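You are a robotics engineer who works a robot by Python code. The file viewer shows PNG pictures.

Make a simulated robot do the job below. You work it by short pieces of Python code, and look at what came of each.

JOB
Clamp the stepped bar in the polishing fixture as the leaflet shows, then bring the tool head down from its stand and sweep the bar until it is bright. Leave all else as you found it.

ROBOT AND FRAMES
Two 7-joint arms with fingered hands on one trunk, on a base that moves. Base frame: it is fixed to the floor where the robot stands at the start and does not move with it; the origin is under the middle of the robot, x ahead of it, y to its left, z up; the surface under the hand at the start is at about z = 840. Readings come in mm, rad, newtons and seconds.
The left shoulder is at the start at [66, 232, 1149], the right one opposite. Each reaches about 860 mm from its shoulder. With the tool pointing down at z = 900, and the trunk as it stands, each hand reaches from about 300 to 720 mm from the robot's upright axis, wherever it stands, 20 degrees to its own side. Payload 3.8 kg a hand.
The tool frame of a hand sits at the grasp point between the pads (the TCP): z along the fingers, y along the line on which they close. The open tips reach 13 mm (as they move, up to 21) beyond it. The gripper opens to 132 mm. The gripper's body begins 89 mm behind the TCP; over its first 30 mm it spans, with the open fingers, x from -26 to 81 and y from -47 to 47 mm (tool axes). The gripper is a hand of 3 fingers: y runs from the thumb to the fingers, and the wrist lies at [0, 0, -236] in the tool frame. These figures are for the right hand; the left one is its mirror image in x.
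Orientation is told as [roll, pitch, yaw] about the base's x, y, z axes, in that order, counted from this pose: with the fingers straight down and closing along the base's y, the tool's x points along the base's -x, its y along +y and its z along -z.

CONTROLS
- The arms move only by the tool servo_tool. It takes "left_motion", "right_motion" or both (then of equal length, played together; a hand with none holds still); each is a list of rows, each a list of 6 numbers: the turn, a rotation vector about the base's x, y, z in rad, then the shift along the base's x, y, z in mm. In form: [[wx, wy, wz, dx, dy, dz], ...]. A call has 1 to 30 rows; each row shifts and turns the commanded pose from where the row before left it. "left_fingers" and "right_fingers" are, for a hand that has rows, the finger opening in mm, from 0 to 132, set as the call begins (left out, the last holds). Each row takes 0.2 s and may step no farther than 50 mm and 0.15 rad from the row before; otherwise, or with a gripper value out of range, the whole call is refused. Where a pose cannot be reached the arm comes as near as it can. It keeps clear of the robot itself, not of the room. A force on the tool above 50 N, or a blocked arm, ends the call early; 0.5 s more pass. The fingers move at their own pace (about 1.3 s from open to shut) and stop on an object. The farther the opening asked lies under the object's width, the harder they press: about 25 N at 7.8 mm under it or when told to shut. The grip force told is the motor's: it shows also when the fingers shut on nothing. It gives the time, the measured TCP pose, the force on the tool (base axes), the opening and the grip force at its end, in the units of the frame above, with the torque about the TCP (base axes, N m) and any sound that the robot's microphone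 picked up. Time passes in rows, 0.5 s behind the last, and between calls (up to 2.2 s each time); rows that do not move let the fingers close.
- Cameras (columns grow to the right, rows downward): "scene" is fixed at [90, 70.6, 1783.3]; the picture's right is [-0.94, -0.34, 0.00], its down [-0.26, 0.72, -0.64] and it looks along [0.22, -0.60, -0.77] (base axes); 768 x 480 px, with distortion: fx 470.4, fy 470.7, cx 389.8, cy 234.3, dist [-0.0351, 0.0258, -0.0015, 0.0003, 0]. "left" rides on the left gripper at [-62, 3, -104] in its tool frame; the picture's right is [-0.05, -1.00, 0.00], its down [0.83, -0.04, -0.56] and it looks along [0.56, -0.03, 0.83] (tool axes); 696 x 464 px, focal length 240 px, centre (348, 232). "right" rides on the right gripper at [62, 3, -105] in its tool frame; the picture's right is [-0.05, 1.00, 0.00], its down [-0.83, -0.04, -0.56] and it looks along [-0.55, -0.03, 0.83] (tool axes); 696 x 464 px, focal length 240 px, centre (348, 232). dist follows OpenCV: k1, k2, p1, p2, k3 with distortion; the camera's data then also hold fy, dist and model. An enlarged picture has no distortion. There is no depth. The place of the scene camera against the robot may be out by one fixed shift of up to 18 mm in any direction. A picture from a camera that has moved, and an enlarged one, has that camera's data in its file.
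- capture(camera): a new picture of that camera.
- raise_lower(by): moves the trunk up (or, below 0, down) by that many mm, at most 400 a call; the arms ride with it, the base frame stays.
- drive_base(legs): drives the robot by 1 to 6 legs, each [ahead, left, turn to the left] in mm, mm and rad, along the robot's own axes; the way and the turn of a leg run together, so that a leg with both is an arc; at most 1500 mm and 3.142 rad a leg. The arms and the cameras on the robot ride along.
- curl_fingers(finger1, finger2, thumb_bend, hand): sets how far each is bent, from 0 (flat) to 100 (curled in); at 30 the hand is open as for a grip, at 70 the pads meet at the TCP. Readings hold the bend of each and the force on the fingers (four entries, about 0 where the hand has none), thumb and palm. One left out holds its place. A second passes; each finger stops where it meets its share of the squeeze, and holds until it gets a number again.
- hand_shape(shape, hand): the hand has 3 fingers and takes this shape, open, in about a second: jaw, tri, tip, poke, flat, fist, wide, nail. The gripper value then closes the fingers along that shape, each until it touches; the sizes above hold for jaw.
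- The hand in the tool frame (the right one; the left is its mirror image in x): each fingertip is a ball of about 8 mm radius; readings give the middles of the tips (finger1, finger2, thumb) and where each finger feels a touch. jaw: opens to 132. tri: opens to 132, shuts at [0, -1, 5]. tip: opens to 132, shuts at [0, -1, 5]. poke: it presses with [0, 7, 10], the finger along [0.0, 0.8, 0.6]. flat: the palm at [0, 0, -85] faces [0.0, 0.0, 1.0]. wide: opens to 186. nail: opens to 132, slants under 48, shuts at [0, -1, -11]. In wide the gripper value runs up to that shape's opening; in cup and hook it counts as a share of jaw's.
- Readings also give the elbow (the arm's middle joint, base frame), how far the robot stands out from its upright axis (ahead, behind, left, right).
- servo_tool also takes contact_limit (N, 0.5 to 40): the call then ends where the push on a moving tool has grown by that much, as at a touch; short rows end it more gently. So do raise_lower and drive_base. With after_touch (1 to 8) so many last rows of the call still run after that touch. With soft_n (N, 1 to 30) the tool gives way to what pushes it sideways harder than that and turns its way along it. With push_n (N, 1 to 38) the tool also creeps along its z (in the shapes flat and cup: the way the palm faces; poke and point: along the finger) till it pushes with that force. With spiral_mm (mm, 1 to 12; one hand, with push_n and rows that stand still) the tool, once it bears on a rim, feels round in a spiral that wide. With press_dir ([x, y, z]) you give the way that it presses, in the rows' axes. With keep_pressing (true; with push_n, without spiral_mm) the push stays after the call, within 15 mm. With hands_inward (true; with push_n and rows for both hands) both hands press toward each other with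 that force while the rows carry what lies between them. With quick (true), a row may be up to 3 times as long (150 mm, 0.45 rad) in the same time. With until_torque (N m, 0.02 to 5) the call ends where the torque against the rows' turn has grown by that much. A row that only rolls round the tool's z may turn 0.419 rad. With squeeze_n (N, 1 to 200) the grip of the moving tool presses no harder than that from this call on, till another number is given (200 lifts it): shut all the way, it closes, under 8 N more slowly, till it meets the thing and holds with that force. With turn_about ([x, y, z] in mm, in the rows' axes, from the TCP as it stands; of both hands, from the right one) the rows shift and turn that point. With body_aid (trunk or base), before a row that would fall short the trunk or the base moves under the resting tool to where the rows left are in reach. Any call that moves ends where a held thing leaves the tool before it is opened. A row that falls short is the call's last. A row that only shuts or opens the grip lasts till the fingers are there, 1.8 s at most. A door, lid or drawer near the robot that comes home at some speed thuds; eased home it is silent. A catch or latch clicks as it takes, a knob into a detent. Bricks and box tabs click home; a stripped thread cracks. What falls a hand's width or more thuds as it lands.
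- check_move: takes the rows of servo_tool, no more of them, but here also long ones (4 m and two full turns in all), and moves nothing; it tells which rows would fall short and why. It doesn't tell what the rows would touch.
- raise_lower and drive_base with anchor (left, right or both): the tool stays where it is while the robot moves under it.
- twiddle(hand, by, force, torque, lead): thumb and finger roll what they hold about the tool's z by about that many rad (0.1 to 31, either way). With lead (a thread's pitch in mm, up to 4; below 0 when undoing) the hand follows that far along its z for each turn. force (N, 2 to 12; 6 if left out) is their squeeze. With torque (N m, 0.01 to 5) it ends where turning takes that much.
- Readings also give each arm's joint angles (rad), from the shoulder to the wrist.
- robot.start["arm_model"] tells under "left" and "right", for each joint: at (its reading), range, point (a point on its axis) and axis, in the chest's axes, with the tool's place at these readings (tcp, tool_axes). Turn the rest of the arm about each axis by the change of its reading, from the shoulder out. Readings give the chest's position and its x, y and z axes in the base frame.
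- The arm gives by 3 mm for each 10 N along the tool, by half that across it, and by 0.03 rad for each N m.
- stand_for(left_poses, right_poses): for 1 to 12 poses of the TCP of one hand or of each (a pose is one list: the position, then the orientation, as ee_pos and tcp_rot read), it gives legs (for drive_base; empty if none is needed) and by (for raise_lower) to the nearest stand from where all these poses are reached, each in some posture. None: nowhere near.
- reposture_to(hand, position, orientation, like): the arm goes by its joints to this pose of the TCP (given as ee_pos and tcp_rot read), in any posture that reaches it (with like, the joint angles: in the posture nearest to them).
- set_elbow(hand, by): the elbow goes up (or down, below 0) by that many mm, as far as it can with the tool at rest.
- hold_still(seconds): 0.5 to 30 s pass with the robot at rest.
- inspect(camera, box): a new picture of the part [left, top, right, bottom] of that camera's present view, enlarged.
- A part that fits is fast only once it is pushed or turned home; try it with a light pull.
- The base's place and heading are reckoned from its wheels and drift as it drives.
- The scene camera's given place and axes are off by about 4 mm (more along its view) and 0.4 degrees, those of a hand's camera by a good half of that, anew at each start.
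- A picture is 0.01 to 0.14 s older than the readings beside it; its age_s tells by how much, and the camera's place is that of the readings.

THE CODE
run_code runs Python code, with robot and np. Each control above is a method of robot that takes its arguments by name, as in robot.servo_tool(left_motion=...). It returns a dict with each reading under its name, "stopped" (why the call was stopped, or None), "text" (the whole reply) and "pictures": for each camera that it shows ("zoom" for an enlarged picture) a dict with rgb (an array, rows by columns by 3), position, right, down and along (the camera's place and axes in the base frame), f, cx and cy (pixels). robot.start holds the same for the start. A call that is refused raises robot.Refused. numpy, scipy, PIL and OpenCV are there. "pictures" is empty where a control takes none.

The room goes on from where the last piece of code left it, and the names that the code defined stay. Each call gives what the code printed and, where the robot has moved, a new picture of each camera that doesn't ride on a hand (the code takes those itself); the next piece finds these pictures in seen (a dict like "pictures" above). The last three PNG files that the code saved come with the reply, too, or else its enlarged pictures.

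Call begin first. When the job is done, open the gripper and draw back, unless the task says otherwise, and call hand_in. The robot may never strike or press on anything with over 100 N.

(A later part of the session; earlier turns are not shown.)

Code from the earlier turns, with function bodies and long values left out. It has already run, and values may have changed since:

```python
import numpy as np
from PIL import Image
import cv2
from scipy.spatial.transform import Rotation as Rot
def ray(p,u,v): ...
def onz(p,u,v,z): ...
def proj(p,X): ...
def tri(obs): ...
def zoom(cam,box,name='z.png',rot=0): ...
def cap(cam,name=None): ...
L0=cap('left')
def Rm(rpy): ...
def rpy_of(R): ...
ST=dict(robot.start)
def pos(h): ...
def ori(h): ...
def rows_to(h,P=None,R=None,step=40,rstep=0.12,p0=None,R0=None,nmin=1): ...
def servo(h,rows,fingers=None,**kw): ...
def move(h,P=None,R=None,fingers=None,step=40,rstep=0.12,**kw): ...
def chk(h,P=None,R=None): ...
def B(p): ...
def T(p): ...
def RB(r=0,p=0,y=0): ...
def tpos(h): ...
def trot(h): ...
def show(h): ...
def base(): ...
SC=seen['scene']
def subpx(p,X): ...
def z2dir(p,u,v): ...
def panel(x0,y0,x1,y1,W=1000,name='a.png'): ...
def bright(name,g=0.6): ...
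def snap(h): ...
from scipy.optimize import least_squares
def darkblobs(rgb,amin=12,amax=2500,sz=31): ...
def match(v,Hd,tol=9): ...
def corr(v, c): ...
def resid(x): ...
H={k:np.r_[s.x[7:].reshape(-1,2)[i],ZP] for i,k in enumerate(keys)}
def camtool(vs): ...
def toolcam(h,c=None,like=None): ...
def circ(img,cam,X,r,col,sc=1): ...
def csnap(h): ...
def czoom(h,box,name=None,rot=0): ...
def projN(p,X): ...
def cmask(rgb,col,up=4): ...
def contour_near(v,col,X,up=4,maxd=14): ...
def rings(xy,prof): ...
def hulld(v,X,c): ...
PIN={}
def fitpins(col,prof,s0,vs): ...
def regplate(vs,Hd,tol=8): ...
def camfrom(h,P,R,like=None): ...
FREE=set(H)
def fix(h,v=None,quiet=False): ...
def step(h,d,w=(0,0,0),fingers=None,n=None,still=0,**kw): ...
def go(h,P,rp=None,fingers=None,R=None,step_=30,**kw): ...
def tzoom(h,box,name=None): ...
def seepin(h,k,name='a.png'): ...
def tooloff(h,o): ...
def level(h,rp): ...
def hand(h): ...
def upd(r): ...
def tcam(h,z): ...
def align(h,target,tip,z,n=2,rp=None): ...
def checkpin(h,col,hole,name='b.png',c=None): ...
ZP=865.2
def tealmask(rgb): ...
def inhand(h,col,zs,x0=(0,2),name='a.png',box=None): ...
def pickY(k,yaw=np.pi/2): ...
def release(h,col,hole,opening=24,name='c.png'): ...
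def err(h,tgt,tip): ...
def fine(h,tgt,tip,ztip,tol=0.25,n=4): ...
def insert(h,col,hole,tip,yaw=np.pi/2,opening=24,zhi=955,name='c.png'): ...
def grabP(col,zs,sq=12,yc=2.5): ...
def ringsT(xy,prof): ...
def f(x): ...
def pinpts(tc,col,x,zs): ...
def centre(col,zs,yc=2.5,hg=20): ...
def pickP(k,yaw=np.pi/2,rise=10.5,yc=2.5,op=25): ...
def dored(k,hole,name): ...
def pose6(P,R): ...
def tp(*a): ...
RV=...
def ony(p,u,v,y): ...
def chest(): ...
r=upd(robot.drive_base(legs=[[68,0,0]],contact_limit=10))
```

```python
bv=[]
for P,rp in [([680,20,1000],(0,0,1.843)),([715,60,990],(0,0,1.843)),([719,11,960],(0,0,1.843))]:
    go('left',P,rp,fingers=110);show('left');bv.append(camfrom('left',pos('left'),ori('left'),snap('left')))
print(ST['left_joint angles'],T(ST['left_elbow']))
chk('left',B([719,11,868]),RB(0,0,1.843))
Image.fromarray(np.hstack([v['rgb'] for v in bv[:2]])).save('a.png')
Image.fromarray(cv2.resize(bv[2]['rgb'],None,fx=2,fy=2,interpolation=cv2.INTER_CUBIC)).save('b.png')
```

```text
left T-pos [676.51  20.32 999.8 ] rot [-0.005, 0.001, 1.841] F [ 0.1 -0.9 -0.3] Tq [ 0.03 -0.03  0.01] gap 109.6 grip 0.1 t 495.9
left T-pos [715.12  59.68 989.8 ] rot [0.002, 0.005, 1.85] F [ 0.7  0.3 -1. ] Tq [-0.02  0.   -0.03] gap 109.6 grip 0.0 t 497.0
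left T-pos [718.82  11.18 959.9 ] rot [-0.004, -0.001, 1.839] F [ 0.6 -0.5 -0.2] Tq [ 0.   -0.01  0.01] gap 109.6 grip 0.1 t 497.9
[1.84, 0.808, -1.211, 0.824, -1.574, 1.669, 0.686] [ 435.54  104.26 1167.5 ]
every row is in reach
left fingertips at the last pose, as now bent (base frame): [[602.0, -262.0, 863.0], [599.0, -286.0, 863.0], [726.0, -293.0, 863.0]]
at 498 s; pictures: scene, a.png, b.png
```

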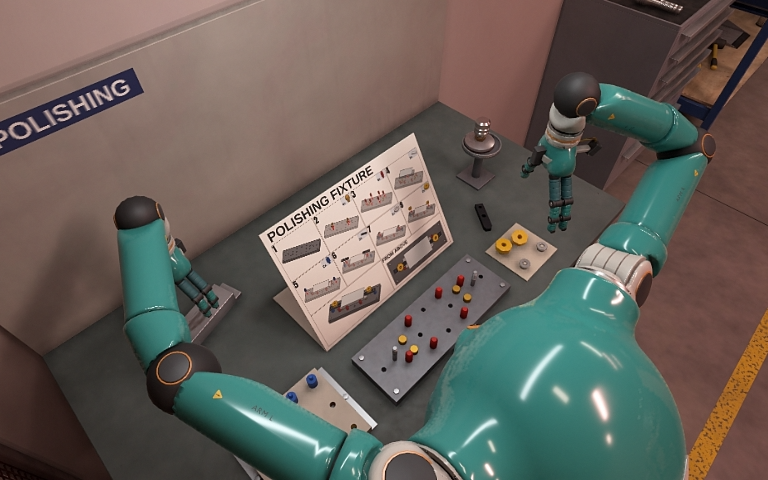

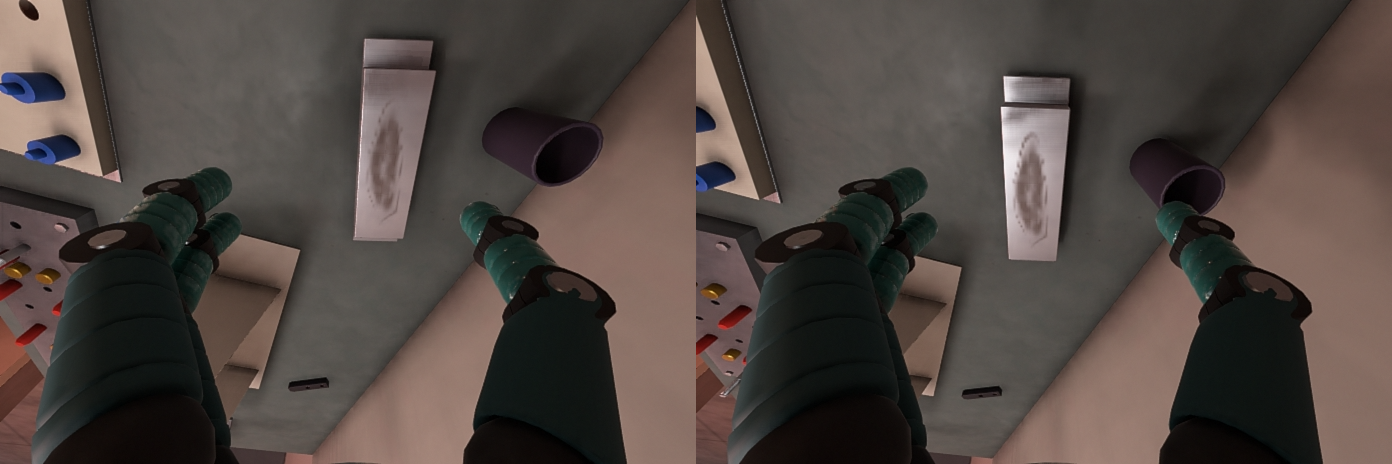

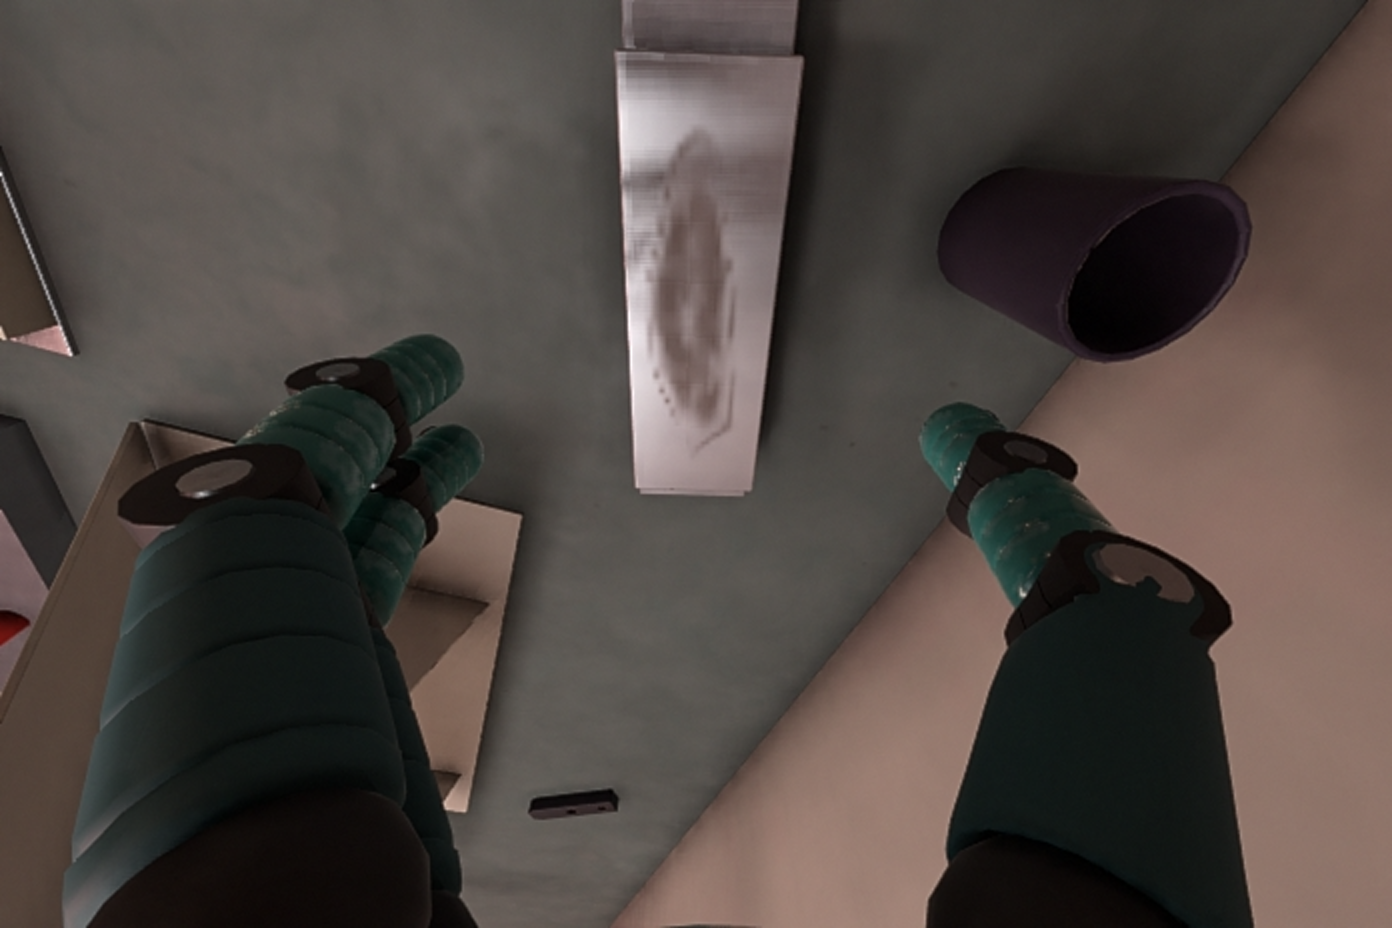

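```python
cs=[tp((bv[0],362,68),(bv[1],305,107),(bv[2],307.2,25.3)),tp((bv[0],436,70),(bv[1],374,108),(bv[2],401.4,28.2)),
    tp((bv[0],354,238),(bv[1],313,259),(bv[2],317.3,244.3)),tp((bv[0],403,239),(bv[1],360,261),(bv[2],376,245.3)),
    tp((bv[0],364,39),(bv[1],308,76)),tp((bv[0],433,40),(bv[1],374,78))]
for c in cs: print(c)
C=np.array([c[0] for c in cs]);print('W',np.linalg.norm(C[0]-C[1]),np.linalg.norm(C[2]-C[3]),'L',np.linalg.norm(C[0]-C[2]),np.linalg.norm(C[1]-C[3]),'centre',C[:4].mean(0))
d=(C[2]+C[3]-C[0]-C[1]);print('yaw',np.arctan2(d[1],d[0])+np.pi)
print('leaflet base corner',tp((bv[0],299,250),(bv[1],265,267),(bv[2],260.5,257)))
print('leaflet base far corner',tp((bv[0],259,390),(bv[1],239,396),(bv[2],233,405.5)))
print('strap2',tp((bv[0],289,385),(bv[1],266,394),(bv[2],265,402.5)),tp((bv[0],329,384),(bv[1],305,392),(bv[2],309,400)))
print('cup',tp((bv[0],567,153),(bv[1],498,190),(bv[2],577,135)))
zoom('left',[235,370,335,430],'a.png');bright('a.png')
```

```text
(array([669.63,  79.46, 867.44]), [2.1, 2.1, 0.4])
(array([724.15,  96.98, 870.03]), [1.4, 0.4, 1.3])
(array([717.89, -77.89, 867.37]), [0.3, 0.5, 0.9])
(array([770.97, -57.87, 872.21]), [0.3, 0.1, 0.5])
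(array([664.6 ,  99.25, 846.35]), [1.1, 1.1])
(array([717.38, 116.26, 851.35]), [0.9, 0.9])
W 57.320319305255296 56.9292906216833 L 164.57856314532648 161.78957470990312 centre [720.66  10.17 869.26]
yaw 1.8664274041933961
leaflet base corner (array([ 661.03, -142.58,  834.86]), [0.2, 0.3, 0.5])
leaflet base far corner (array([ 661.5 , -568.74,  837.58]), [0.8, 1.6, 1.3])
strap2 (array([ 720.21, -501.6 ,  849.27]), [0.3, 0.4, 0.2]) (array([ 802.19, -477.06,  844.65]), [0.6, 0.3, 0.3])
cup (array([832.7 ,  79.08, 914.41]), [0.5, 1.0, 1.9])
at 498 s; pictures: a.png
```

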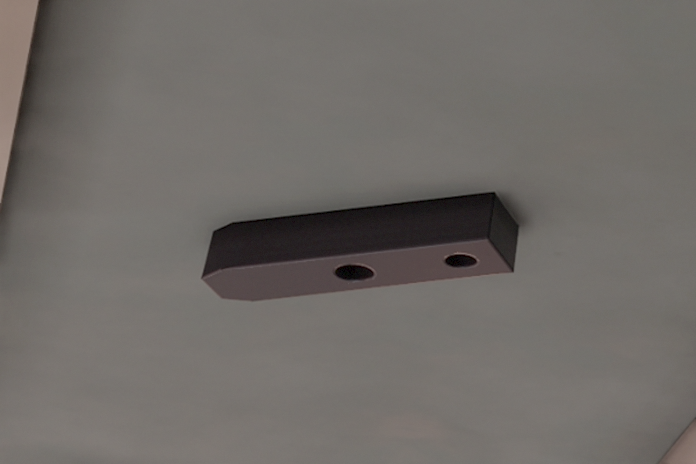

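```python
go('left',[720.5,10.5,905],(0,0,1.866),fingers=82)
show('left')
step('left',[0,0,866-tpos('left')[2]],n=6,contact_limit=4,still=1)
r=step('left',[0,0,-14],n=18,contact_limit=2.0);show('left');hand('left')
step('left',[0,0,0.6+7],still=1);show('left')
v=snap('left');Image.fromarray(cv2.resize(v['rgb'],None,fx=2,fy=2,interpolation=cv2.INTER_CUBIC)).save('b.png')
```

```text
left T-pos [720.13  10.45 904.6 ] rot [0.006, -0.003, 1.868] F [ 0.7 -0.3  0.1] Tq [ 0.02 -0.   -0.01] gap 84.5 grip 1.6 t 499.0
STOPPED: stopped in row 18 (left hand): the force on the tool changed by as much as was asked; the commanded pose now lies on the row's line, as far along as the tool got
left T-pos [721.68  11.14 854.1 ] rot [0.008, -0.003, 1.866] F [1.1 0.6 0.5] Tq [0.02 0.03 0.  ] gap 81.1 grip 0.1 t 505.3
 tips [[-12.7, 48.7, 5.3], [11.4, 47.9, 5.2], [-0.1, -50.0, 4.5]] ff [0.4, 0.0, 0.0, 0.0, 0.0, 0.1] touch [[-8.8, 50.7, 13.9], None, None]
left T-pos [721.01  12.15 860.1 ] rot [0.005, -0.003, 1.865] F [-0.8 -0.5  0.6] Tq [ 0.   -0.01  0.  ] gap 81.8 grip 0.0 t 506.1
at 506 s; pictures: scene, b.png
```

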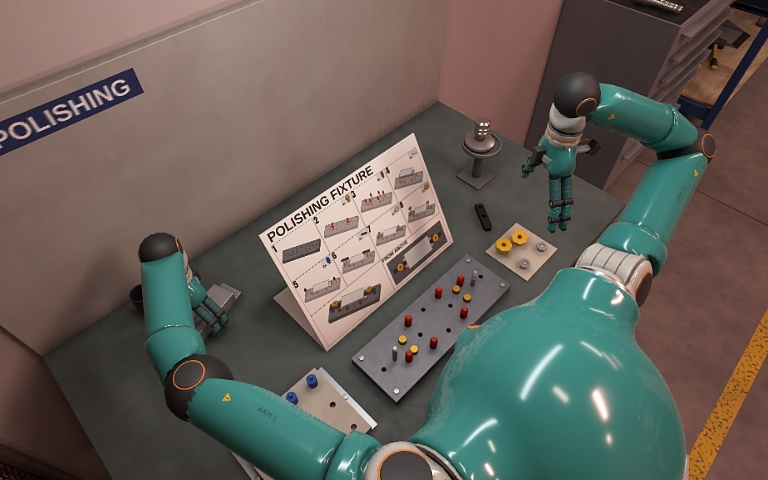

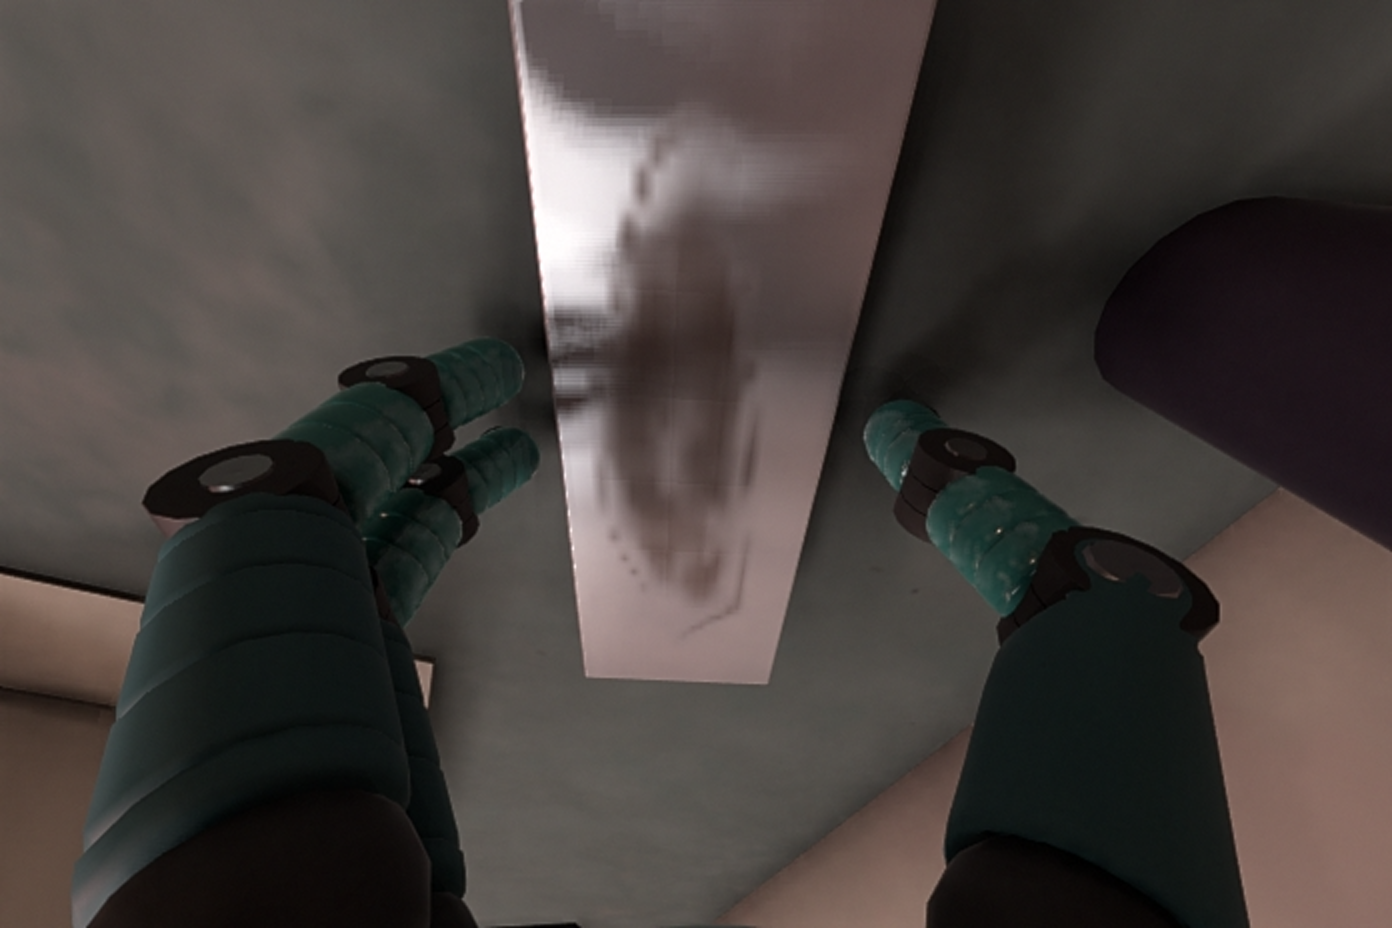

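```python
tc=toolcam('left')
def u2(u,v): return ((u+0.5)/2-0.5,(v+0.5)/2-0.5)
for zt in (-8,-9,-10,-11):
    print(zt,[onz(tc,*u2(u,v),zt)[:2].round(1).tolist() for u,v in [(508,0),(585,677),(938,0),(768,684)]])
```

```text
-8 [[-71.9, 30.4], [87.6, 31.0], [-75.4, -28.9], [88.1, -28.3]]
-9 [[-71.7, 30.1], [86.0, 30.7], [-75.2, -28.5], [86.5, -28.0]]
-10 [[-71.6, 29.8], [84.4, 30.4], [-75.0, -28.1], [84.9, -27.6]]
-11 [[-71.4, 29.5], [82.8, 30.1], [-74.7, -27.8], [83.3, -27.3]]
at 506 s; pictures: none, as the robot has not moved
```

```python
d=T(ori('left')@np.array([1.6,1.5,0]));step('left',[d[0],d[1],0],still=1)
servo('left',[[0]*6]*3,0,squeeze_n=30);upd(robot.hold_still(seconds=1.5));show('left');hand('left')
step('left',[0,0,8],n=8,still=3);show('left');hand('left')
v=snap('left');Image.fromarray(cv2.resize(v['rgb'],None,fx=2,fy=2,interpolation=cv2.INTER_CUBIC)).save('b.png')
```

```text
left T-pos [721.65   9.49 860.2 ] rot [0.006, -0.002, 1.867] F [ 0.2 -0.5 -0.5] Tq [ 0.02  0.04 -0.02] gap 49.9 grip 25.4 t 510.3
 tips [[-12.4, 33.8, 4.9], [11.6, 34.4, 5.2], [0.5, -32.6, 4.2]] ff [12.4, 11.4, 0.0, 0.0, 24.1, 0.0] touch [[-11.3, 28.6, 4.0], [11.7, 29.4, 4.5], [0.1, -27.0, 3.5]]
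left T-pos [721.16   8.39 868.9 ] rot [0.008, -0.003, 1.866] F [-0.2  0.5 -8.3] Tq [-0.01 -0.02  0.  ] gap 49.9 grip 25.3 t 512.9
 tips [[-12.4, 33.8, 4.9], [11.6, 34.4, 5.2], [0.5, -32.6, 4.2]] ff [12.3, 11.4, 0.0, 0.0, 23.6, 0.0] touch [[-11.6, 28.2, 5.1], [12.4, 29.1, 4.7], [-0.3, -26.0, 3.2]]
at 513 s; pictures: scene, b.png
```

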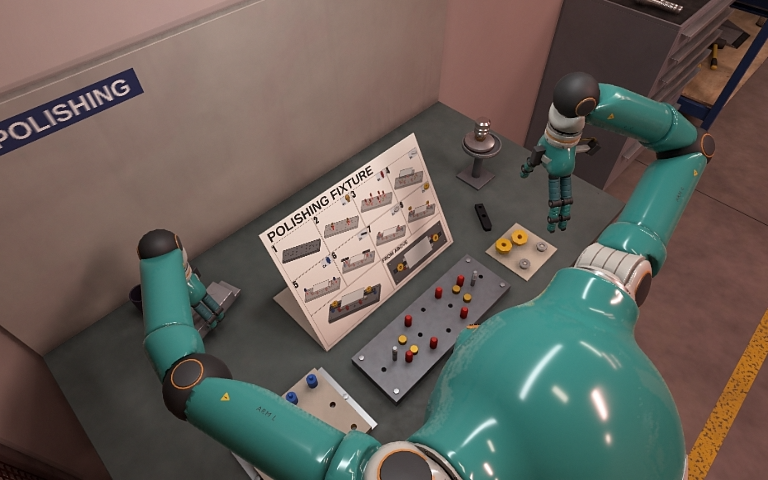

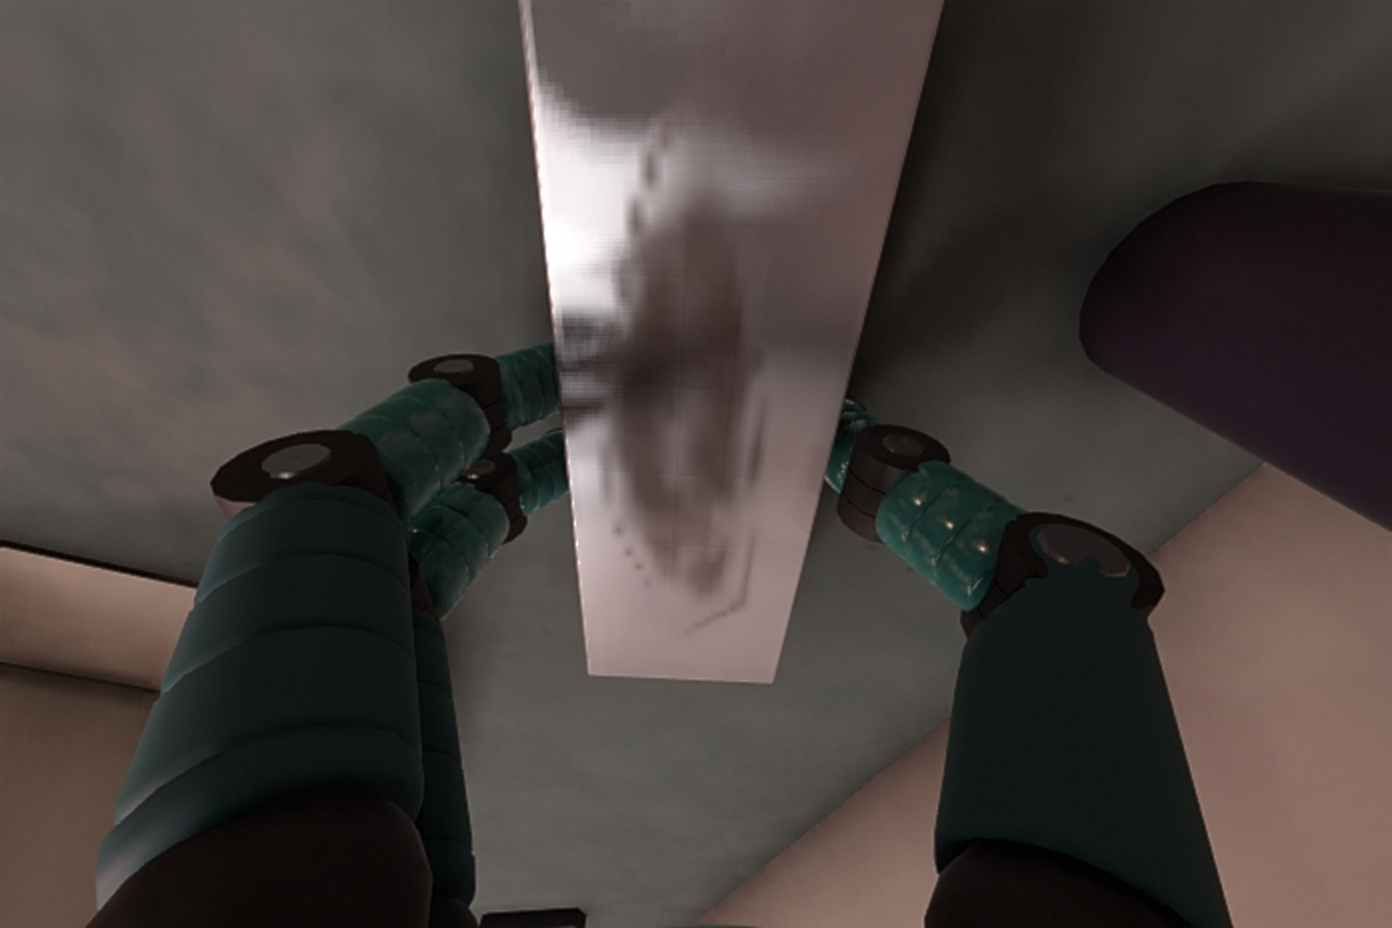

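```python
step('left',[0,0,125],n=10)
go('left',[520,30,1000],(0,0,np.pi/2),step_=20);show('left')
r=upd(robot.drive_base(legs=[[-183,0,0],[0,-175,0]]));base();show('left');hand('left');show('right')
go('left',[346,-250,990],(0,0,np.pi/2),step_=20);show('left')
v=snap('left');Image.fromarray(cv2.resize(v['rgb'],None,fx=2,fy=2,interpolation=cv2.INTER_CUBIC)).save('b.png')
```

```text
left T-pos [ 519.03   29.62 1002.  ] rot [-0.009, 0.0, 1.574] F [-0.6 -0.1 -8.6] Tq [-0.04 -0.01  0.01] gap 50.1 grip 24.8 t 517.8
base T [-117.66 -403.33] -0.005 trunk [-429.0, 52.0]
left T-pos [ 339.69 -146.08 1000.8 ] rot [-0.004, 0.002, 1.564] F [-0.2  0.7 -8.2] Tq [-0.01 -0.04 -0.01] gap 50.1 grip 24.9 t 521.4
 tips [[-12.4, 33.8, 4.9], [11.6, 34.4, 5.2], [0.5, -32.6, 4.2]] ff [12.3, 11.5, 0.1, 0.1, 23.7, 0.1] touch [[-11.2, 27.8, 4.6], [12.3, 29.2, 5.1], [0.3, -27.7, 3.3]]
right T-pos [ 116.21 -756.35 1097.4 ] rot [0.001, 0.003, 1.001] F [-0.5  1.2  0.4] Tq [ 0.03 -0.01 -0.01] gap 131.7 grip 0.1 t 521.4
left T-pos [ 345.89 -249.    991.  ] rot [-0.001, 0.0, 1.572] F [-0.1  0.7 -9.1] Tq [-0.03 -0.01  0.01] gap 50.1 grip 24.8 t 523.2
at 523 s; pictures: scene, b.png
```

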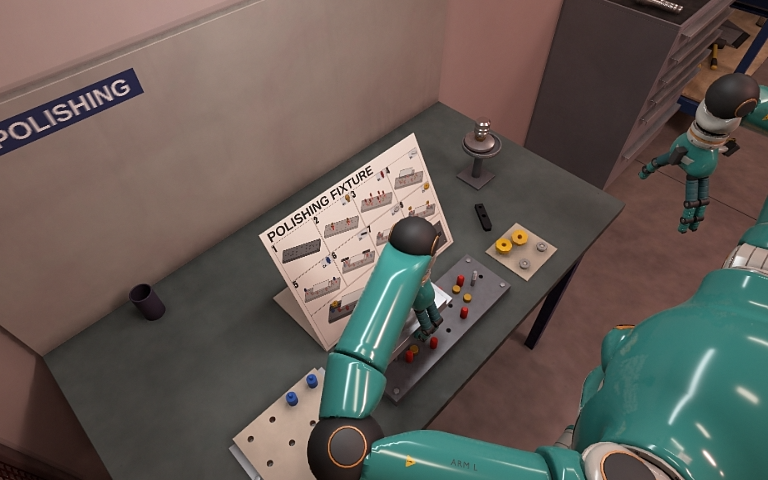

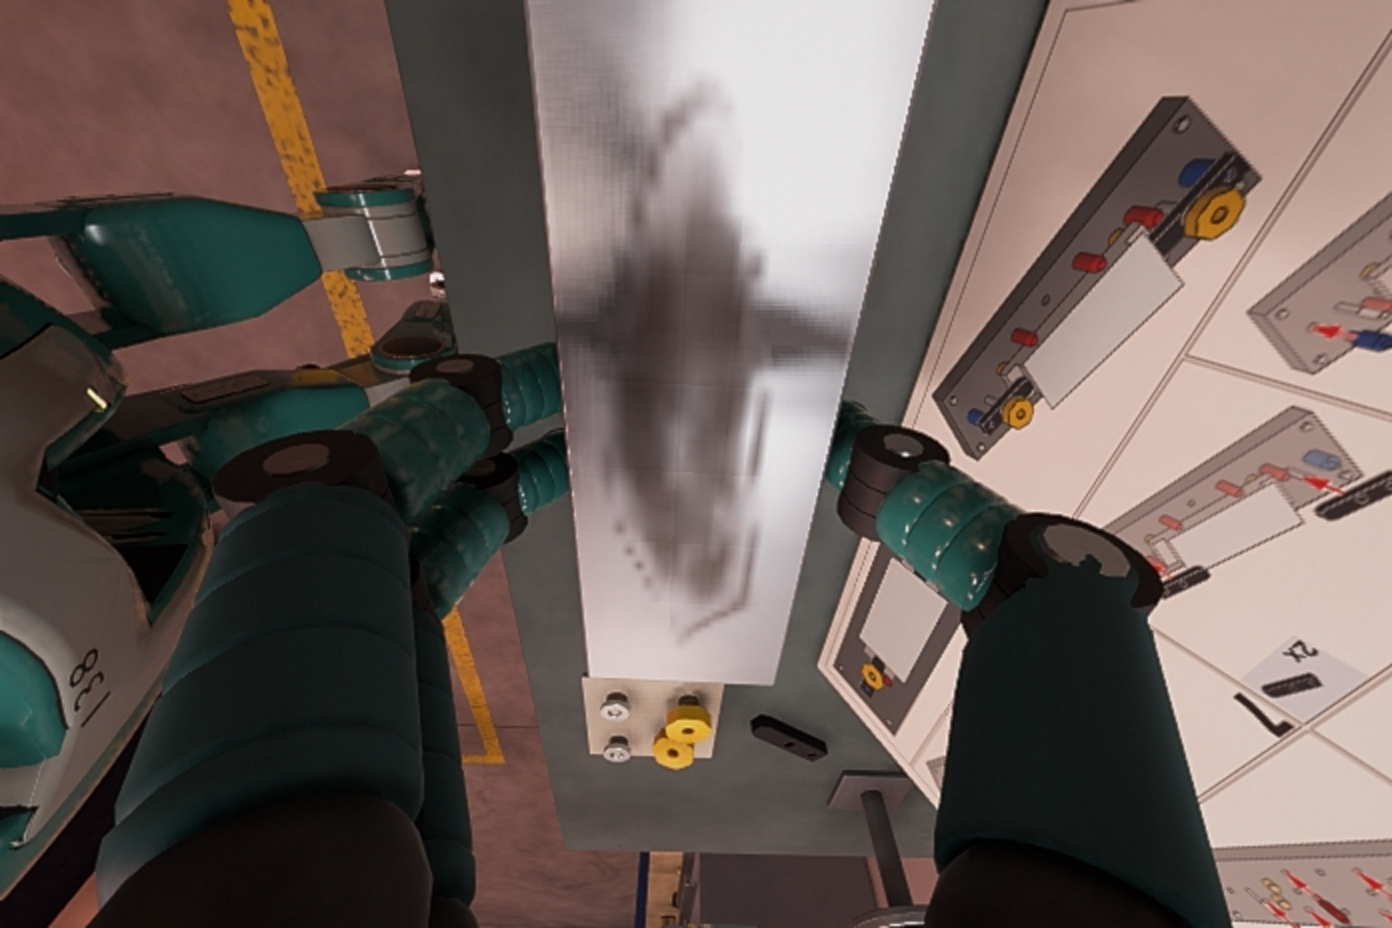

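```python
def edgepts(rgb,p0,p1,n=25,w=4):
    g=cv2.GaussianBlur(np.log(rgb.astype(np.float32)+12),(0,0),0.8)
    p0=np.array(p0,float);p1=np.array(p1,float);t=(p1-p0)/np.linalg.norm(p1-p0);nn=np.array([-t[1],t[0]]);out=[]
    s=np.arange(-w,w+.01,0.25)
    for a in np.linspace(0.04,0.96,n):
        c=p0+a*(p1-p0)
        P=(c+s[:,None,None]*nn+np.array([-1,0,1])[None,:,None]*t).astype(np.float32)
        pr=cv2.remap(g,P[...,0],P[...,1],cv2.INTER_CUBIC).mean(1)
        d=np.linalg.norm(np.gradient(pr,axis=0),axis=1);j=d.argmax()
        out.append(c+s[j]*nn)
    return np.array(out)
BARX=np.array([1.,0,-11,0,0,0])  # centre of top face in tool, rotvec
def barfit(W=56.,Lh=80.):
    global BARX
    v=snap('left');tc=toolcam('left')
    def cor(x):
        R=Rot.from_rotvec(x[3:]).as_matrix()
        return lambda a,b:x[:3]+R@np.array([a,b,0])
    for it in range(2):
        c=cor(BARX);segs=[((-68,W/2),(Lh,W/2)),((-68,-W/2),(Lh,-W/2)),((Lh,W/2),(Lh,-W/2))]
        E=[edgepts(v['rgb'],proj(tc,c(*a)),proj(tc,c(*b)),w=6 if it==0 else 3) for a,b in segs]
        def f(x):
            c=cor(x);r=[]
            for (a,b),e in zip(segs,E):
                A=proj(tc,c(*a));Bq=proj(tc,c(*b));t=(Bq-A)/np.linalg.norm(Bq-A);r+=list((e-A)@np.array([-t[1],t[0]]))
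            return np.r_[r,x[3]/0.03]
        s=least_squares(f,BARX,loss='cauchy',f_scale=0.4,x_scale=[1,1,1,.01,.01,.01]);BARX=s.x
    print('bar in tool',BARX[:3],BARX[3:].round(4).tolist(),'res',np.median(abs(s.fun)).round(2))
    return BARX
barfit()
rv=[]
for P in ([270,-290,985],[270,-380,985],[420,-330,1000]):
    go('left',P,(0,0,np.pi/2),step_=20);rv.append(camfrom('left',pos('left'),ori('left'),snap('left')))
    if P[0]==420: go('left',[346,-340,985],(0,0,np.pi/2),step_=20)
barfit();show('left')
ims=[]
for v in rv:
    im=v['rgb'].copy()
    for k in FREE: cv2.circle(im,tuple(np.int32(proj(v,B(H[k])).round())),2,(0,255,0),-1)
    ims.append(im)
Image.fromarray(np.vstack([np.hstack(ims[:2]),np.hstack([ims[2],snap('left')['rgb']])])).save('a.png')
```

```text
bar in tool [ -1.56   0.23 -11.15] [0.0174, 0.0357, 0.002] res 0.21
bar in tool [ -1.74   0.11 -10.71] [0.0116, 0.0521, 0.0011] res 0.24
left T-pos [ 347.05 -339.38  986.9 ] rot [-0.003, -0.002, 1.569] F [-0.8  0.2 -8.7] Tq [-0.01 -0.01  0.01] gap 49.9 grip 24.7 t 529.4
at 529 s; pictures: scene, a.png
```

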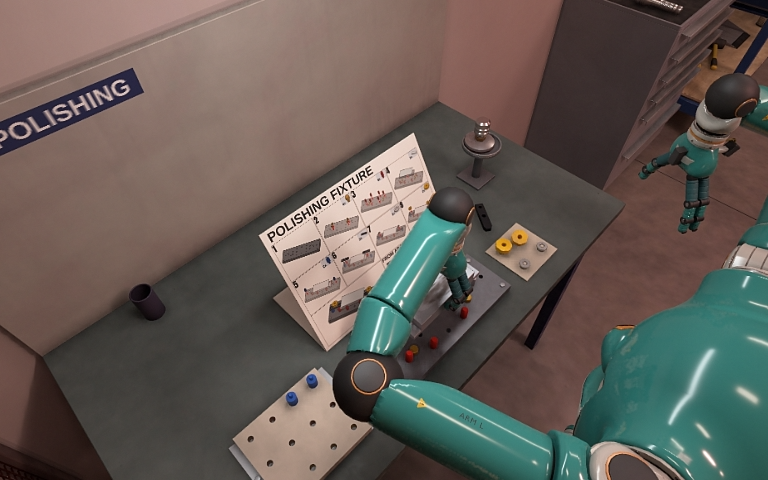

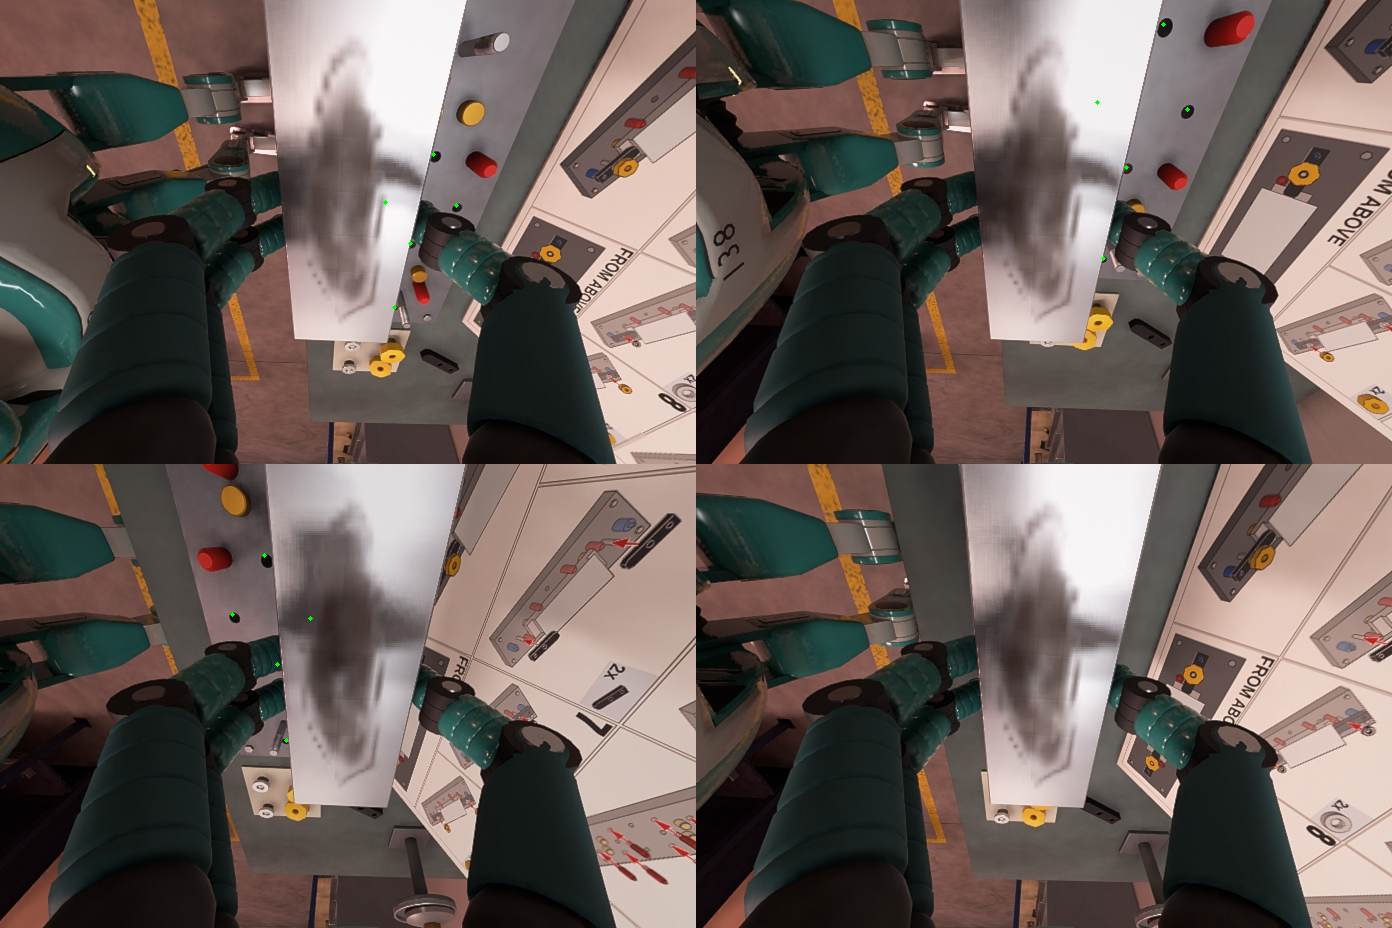

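```python
es=[]
for v in rv:
    for k,b in match(v,{k:H[k] for k in FREE},7).items():
        e=T(onz(v,*b[:2],ZP))-H[k];print(k,e);es.append(e)
for v,u,w,k,zz in [(rv[0],471,113,'yLB',12.4),(rv[2],234,499-464,'yLF',12.4),(rv[1],1242-696,24,'rBL',30.7),(rv[1],1178-696,181,'rBR',30.7),(rv[2],207,560-464,'rFL',30.7),(rv[0],488,170,'rBL',30.7)]:
    e=T(onz(v,u,w,ZP+zz))-H[k];print(k,e[:2])
```

```text
dL [ 2.66 -2.18  0.  ]
dB [ 1.78 -2.42  0.  ]
dL [ 1.63 -1.9   0.  ]
dB [ 0.93 -2.06  0.  ]
dR [ 1.3  -1.52  0.  ]
dL [ 1.32 -3.82  0.  ]
dF [ 1.18 -3.18  0.  ]
yLB [ 1.24 -2.21]
yLF [ 3.04 -3.59]
rBL [-1.51 -1.88]
rBR [-2.86  0.49]
rFL [ 3.61 -3.29]
rBL [-0.17 -2.33]
at 529 s; pictures: none, as the robot has not moved
```

```python
STUD={'L':np.array([345.9,-213.2,914.6]),'R':np.array([345.9,-468.9,914.6])}
BOLT={'BL':np.array([396.1,-165.6,867.6]),'FL':np.array([296,-165.8,867.6]),'BR':np.array([395.7,-516.6,867.6]),'FR':np.array([295.6,-516.5,867.6])}
def shiftmap(f):
    for D in (H,STUD,BOLT):
        for k in D: D[k]=f(D[k])
    for k in PIN: PIN[k]=f(np.r_[PIN[k],ZP])[:2]
shiftmap(lambda p:p+np.array([1.4,-2.5,0]))
PC=np.mean([H[k] for k in('rL','rR','rBL','rBR','rFL','rFR')],0);dd=H['hR']-H['hL'];PY=np.arctan2(dd[1],dd[0])+np.pi;print(PC,PY)
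def barpose(zb):
    Rb=Rot.from_rotvec(BARX[3:]).as_matrix();R=RB(0,0,np.pi/2-0.002)@Rb.T
    bot=BARX[:3]+Rb@np.array([0,0,32.])
    return np.r_[PC[:2],zb]-T(R@bot),R
barfit()
P,R=barpose(925);go('left',P,R=R,step_=15);barfit()
P,R=barpose(900);go('left',P,R=R,step_=8);show('left');print(P)
v=snap('left');Image.fromarray(cv2.resize(v['rgb'],None,fx=2,fy=2,interpolation=cv2.INTER_CUBIC)).save('b.png')
zoom('scene',[385,265,490,375],'a.png');
```

```text
[ 347.61 -343.39  865.2 ] 1.5715992739863944
bar in tool [ -1.68   0.08 -10.72] [0.0107, 0.052, 0.0012] res 0.22
bar in tool [ -0.84   0.11 -10.31] [0.0153, 0.0484, 0.0001] res 0.15
left T-pos [ 347.99 -344.44  921.9 ] rot [0.015, -0.048, 1.57] F [ 0.3 -0.3 -8.7] Tq [-0.01 -0.06  0.01] gap 49.9 grip 25.2 t 531.6
[ 347.56 -343.74  921.66]
at 532 s; pictures: scene, b.png, a.png
```

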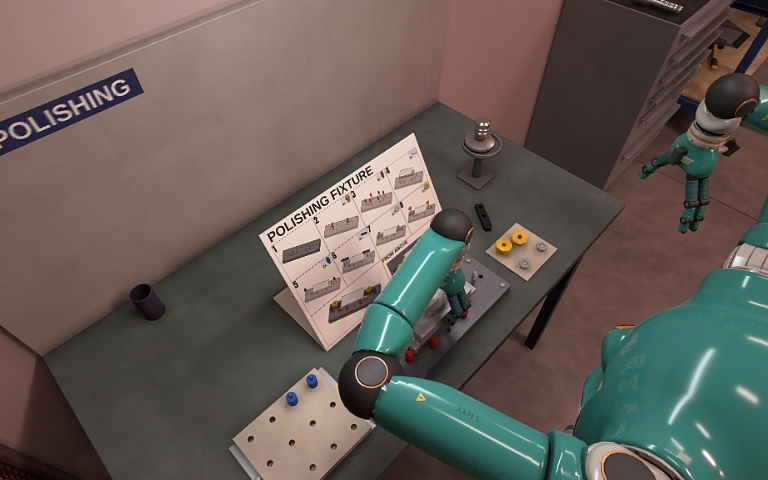

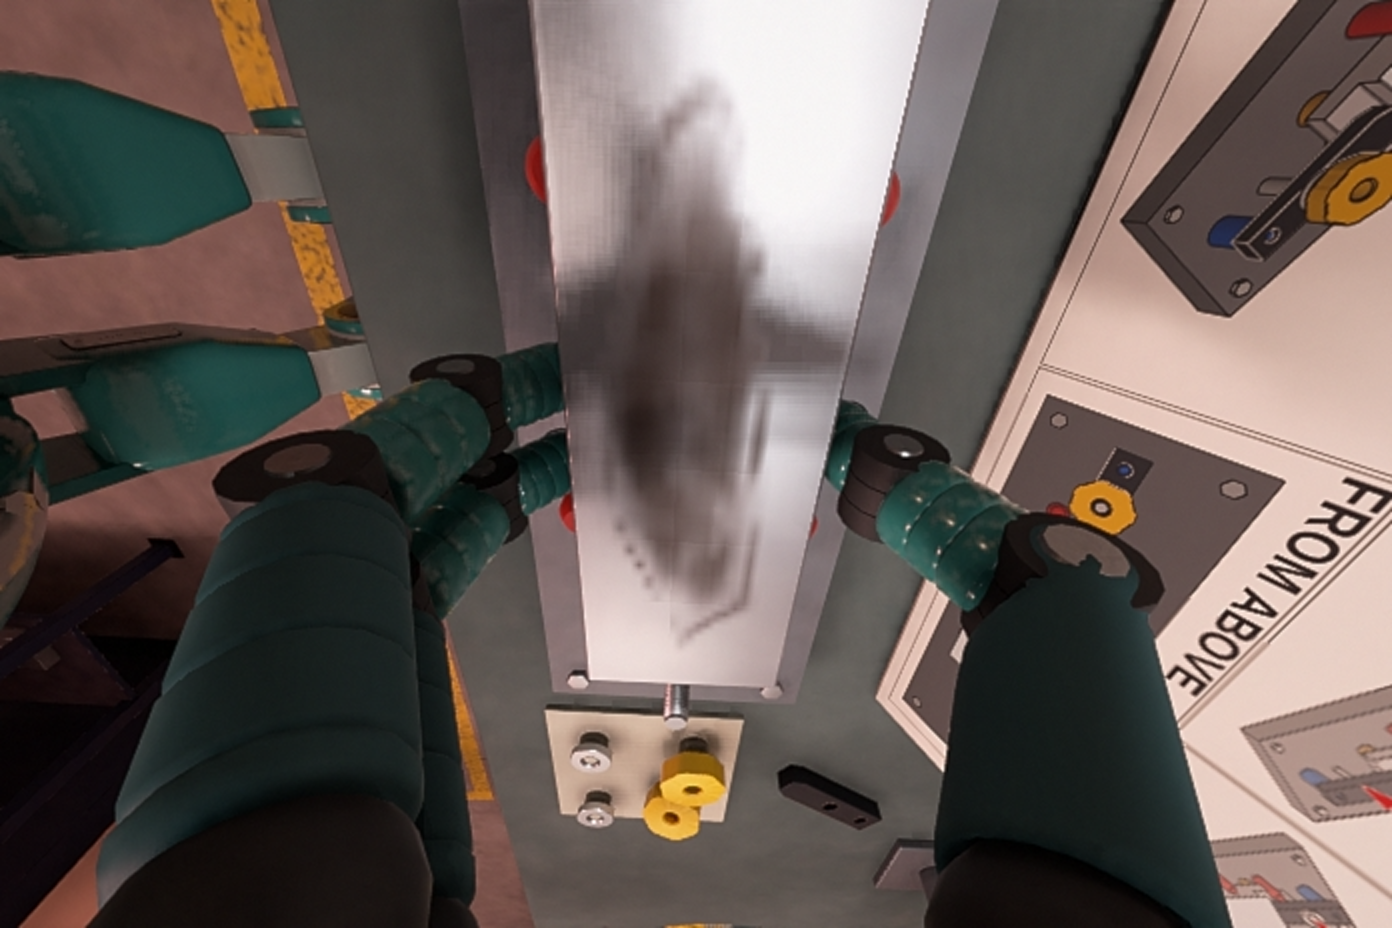

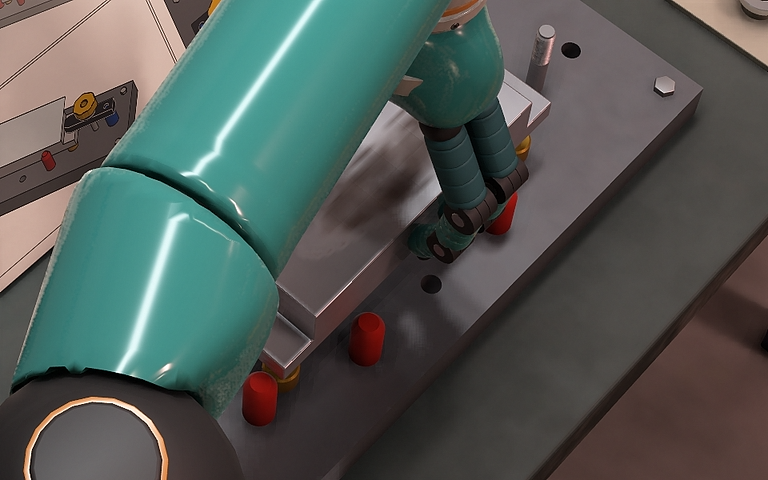

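```python
cam=camfrom('left',pos('left'),ori('left'),v)
for nm,X,(u,w) in [('FR',BOLT['FR'],(577,679)),('BR',BOLT['BR'],(771,690)),('stud',STUD['R'],(675,722))]:
    print(nm,T(onz(cam,*u2(u,w),X[2]))-X)
for k,sg,(u,w) in [('rFL',-1,(526,166)),('rBL',1,(899,192)),('rFR',-1,(560,513)),('rBR',1,(817,523))]:
    X=H[k]+[sg*7.7,0,26.1];print(k,T(onz(cam,*u2(u,w),X[2]))-X)
```

```text
FR [-1.63  0.5   0.  ]
BR [-0.69 -1.03  0.  ]
stud [-0.4  -2.76  0.  ]
rFL [1.12 0.55 0.  ]
rBL [0.67 0.6  0.  ]
rFR [ 0.46 -0.29  0.  ]
rBR [-0.07  1.5   0.  ]
at 532 s; pictures: none, as the robot has not moved
```

```python
step('left',[0.3,0.3,0],still=1)
r=step('left',[0,0,-14],n=20,contact_limit=3.0);show('left');barfit()
zoom('scene',[385,265,490,375],'a.png');
```

```text
left T-pos [ 346.82 -344.74  910.  ] rot [0.014, -0.051, 1.572] F [ 0.2 -2.2 -7.9] Tq [0.08 0.02 0.03] gap 49.9 grip 24.7 t 536.3
bar in tool [ -0.41   0.1  -10.7 ] [0.0108, -0.0035, -0.0002] res 0.22
at 536 s; pictures: scene, a.png
```

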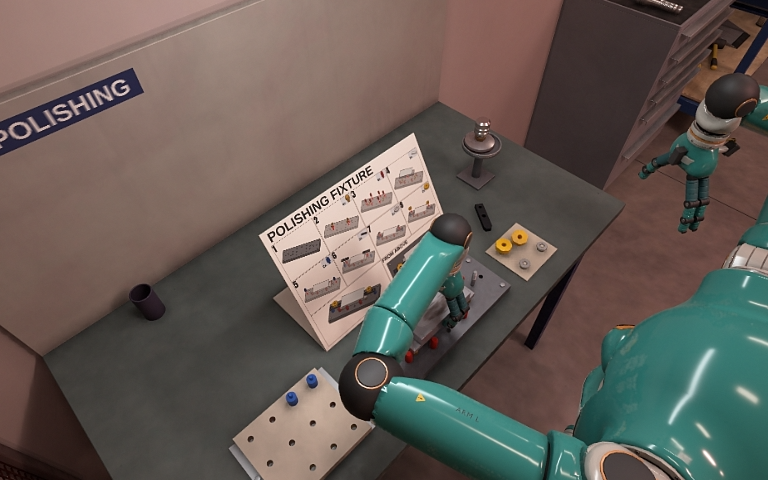

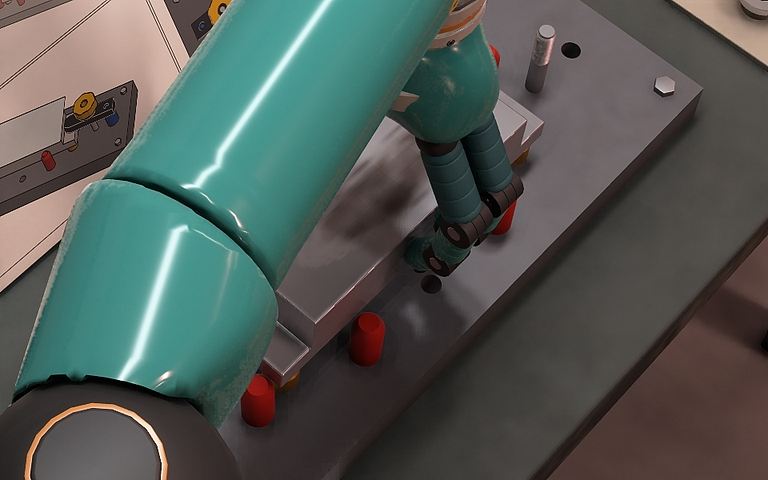

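```python
step('left',[0.3,-1.3,0],still=3);show('left');barfit()
Rb=Rot.from_rotvec(BARX[3:]).as_matrix();R=RB(0,0,np.pi/2-0.001)@Rb.T
w=T(Rot.from_matrix(R@ori('left').T).as_rotvec());print(w)
servo('left',[np.r_[B(w),0,0,0]/5]*5+[[0]*6]*3,turn_about=[0,0,-21]);show('left');barfit()
zoom('scene',[385,265,490,375],'a.png');
```

```text
left T-pos [ 346.65 -345.36  909.6 ] rot [0.015, -0.052, 1.57] F [-0.6 -0.5 -8.7] Tq [ 0.07 -0.    0.01] gap 49.9 grip 25.1 t 537.2
bar in tool [ -0.65   0.09 -10.68] [0.0097, 0.0033, 0.0] res 0.25
[-0.05 -0.01 -0.  ]
left T-pos [ 346.93 -345.24  908.9 ] rot [0.011, -0.006, 1.572] F [ 0.   0.2 -9.1] Tq [-0.01 -0.   -0.01] gap 49.9 grip 25.4 t 538.9
bar in tool [ -1.44   0.1  -10.52] [0.0091, 0.0539, -0.0] res 0.2
at 539 s; pictures: scene, a.png
```

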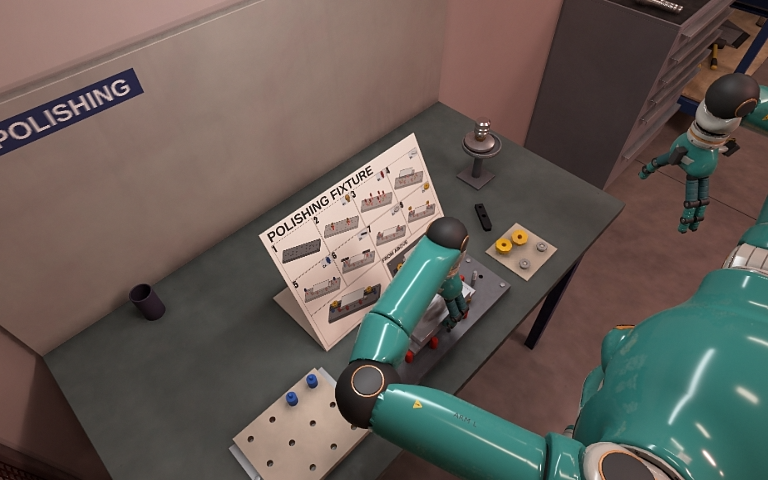

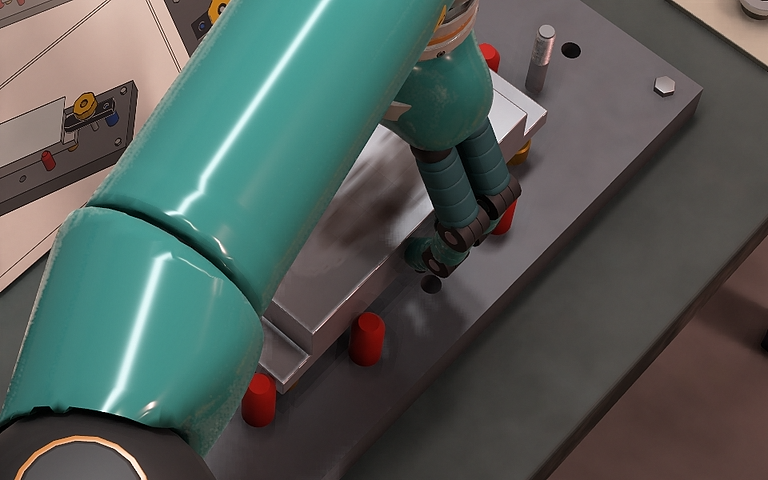

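```python
r=step('left',[0,0,-7],n=14,contact_limit=4.0);show('left');barfit()
if not r.get('stopped'):
    r=step('left',[0,0,-7],n=14,contact_limit=6.0);show('left');barfit()
upd(robot.hold_still(seconds=0.6));show('left')
zoom('scene',[385,265,490,375],'a.png');
```

```text
left T-pos [ 347.01 -345.42  901.2 ] rot [0.006, -0.002, 1.572] F [ 0.3 -1.5 -8. ] Tq [ 0.03 -0.02 -0.01] gap 49.9 grip 24.5 t 542.1
bar in tool [ -0.93  -0.34 -10.62] [0.0063, 0.0196, -0.0002] res 0.21
STOPPED: stopped in row 11 (left hand): the force on the tool changed by as much as was asked; the commanded pose now lies on the row's line, as far along as the tool got
left T-pos [ 347.   -344.66  900.5 ] rot [0.006, -0.004, 1.572] F [-0.5 -0.2 -6.8] Tq [ 0.06 -0.02 -0.01] gap 49.9 grip 25.0 t 544.7
bar in tool [ -0.36  -0.31 -10.61] [0.0102, 0.0017, -0.0008] res 0.23
left T-pos [ 346.83 -344.52  900.4 ] rot [0.004, -0.004, 1.572] F [ 0.6 -2.3 -7.4] Tq [ 0.07 -0.03  0.03] gap 49.9 grip 25.0 t 545.3
at 545 s; pictures: scene, a.png
```

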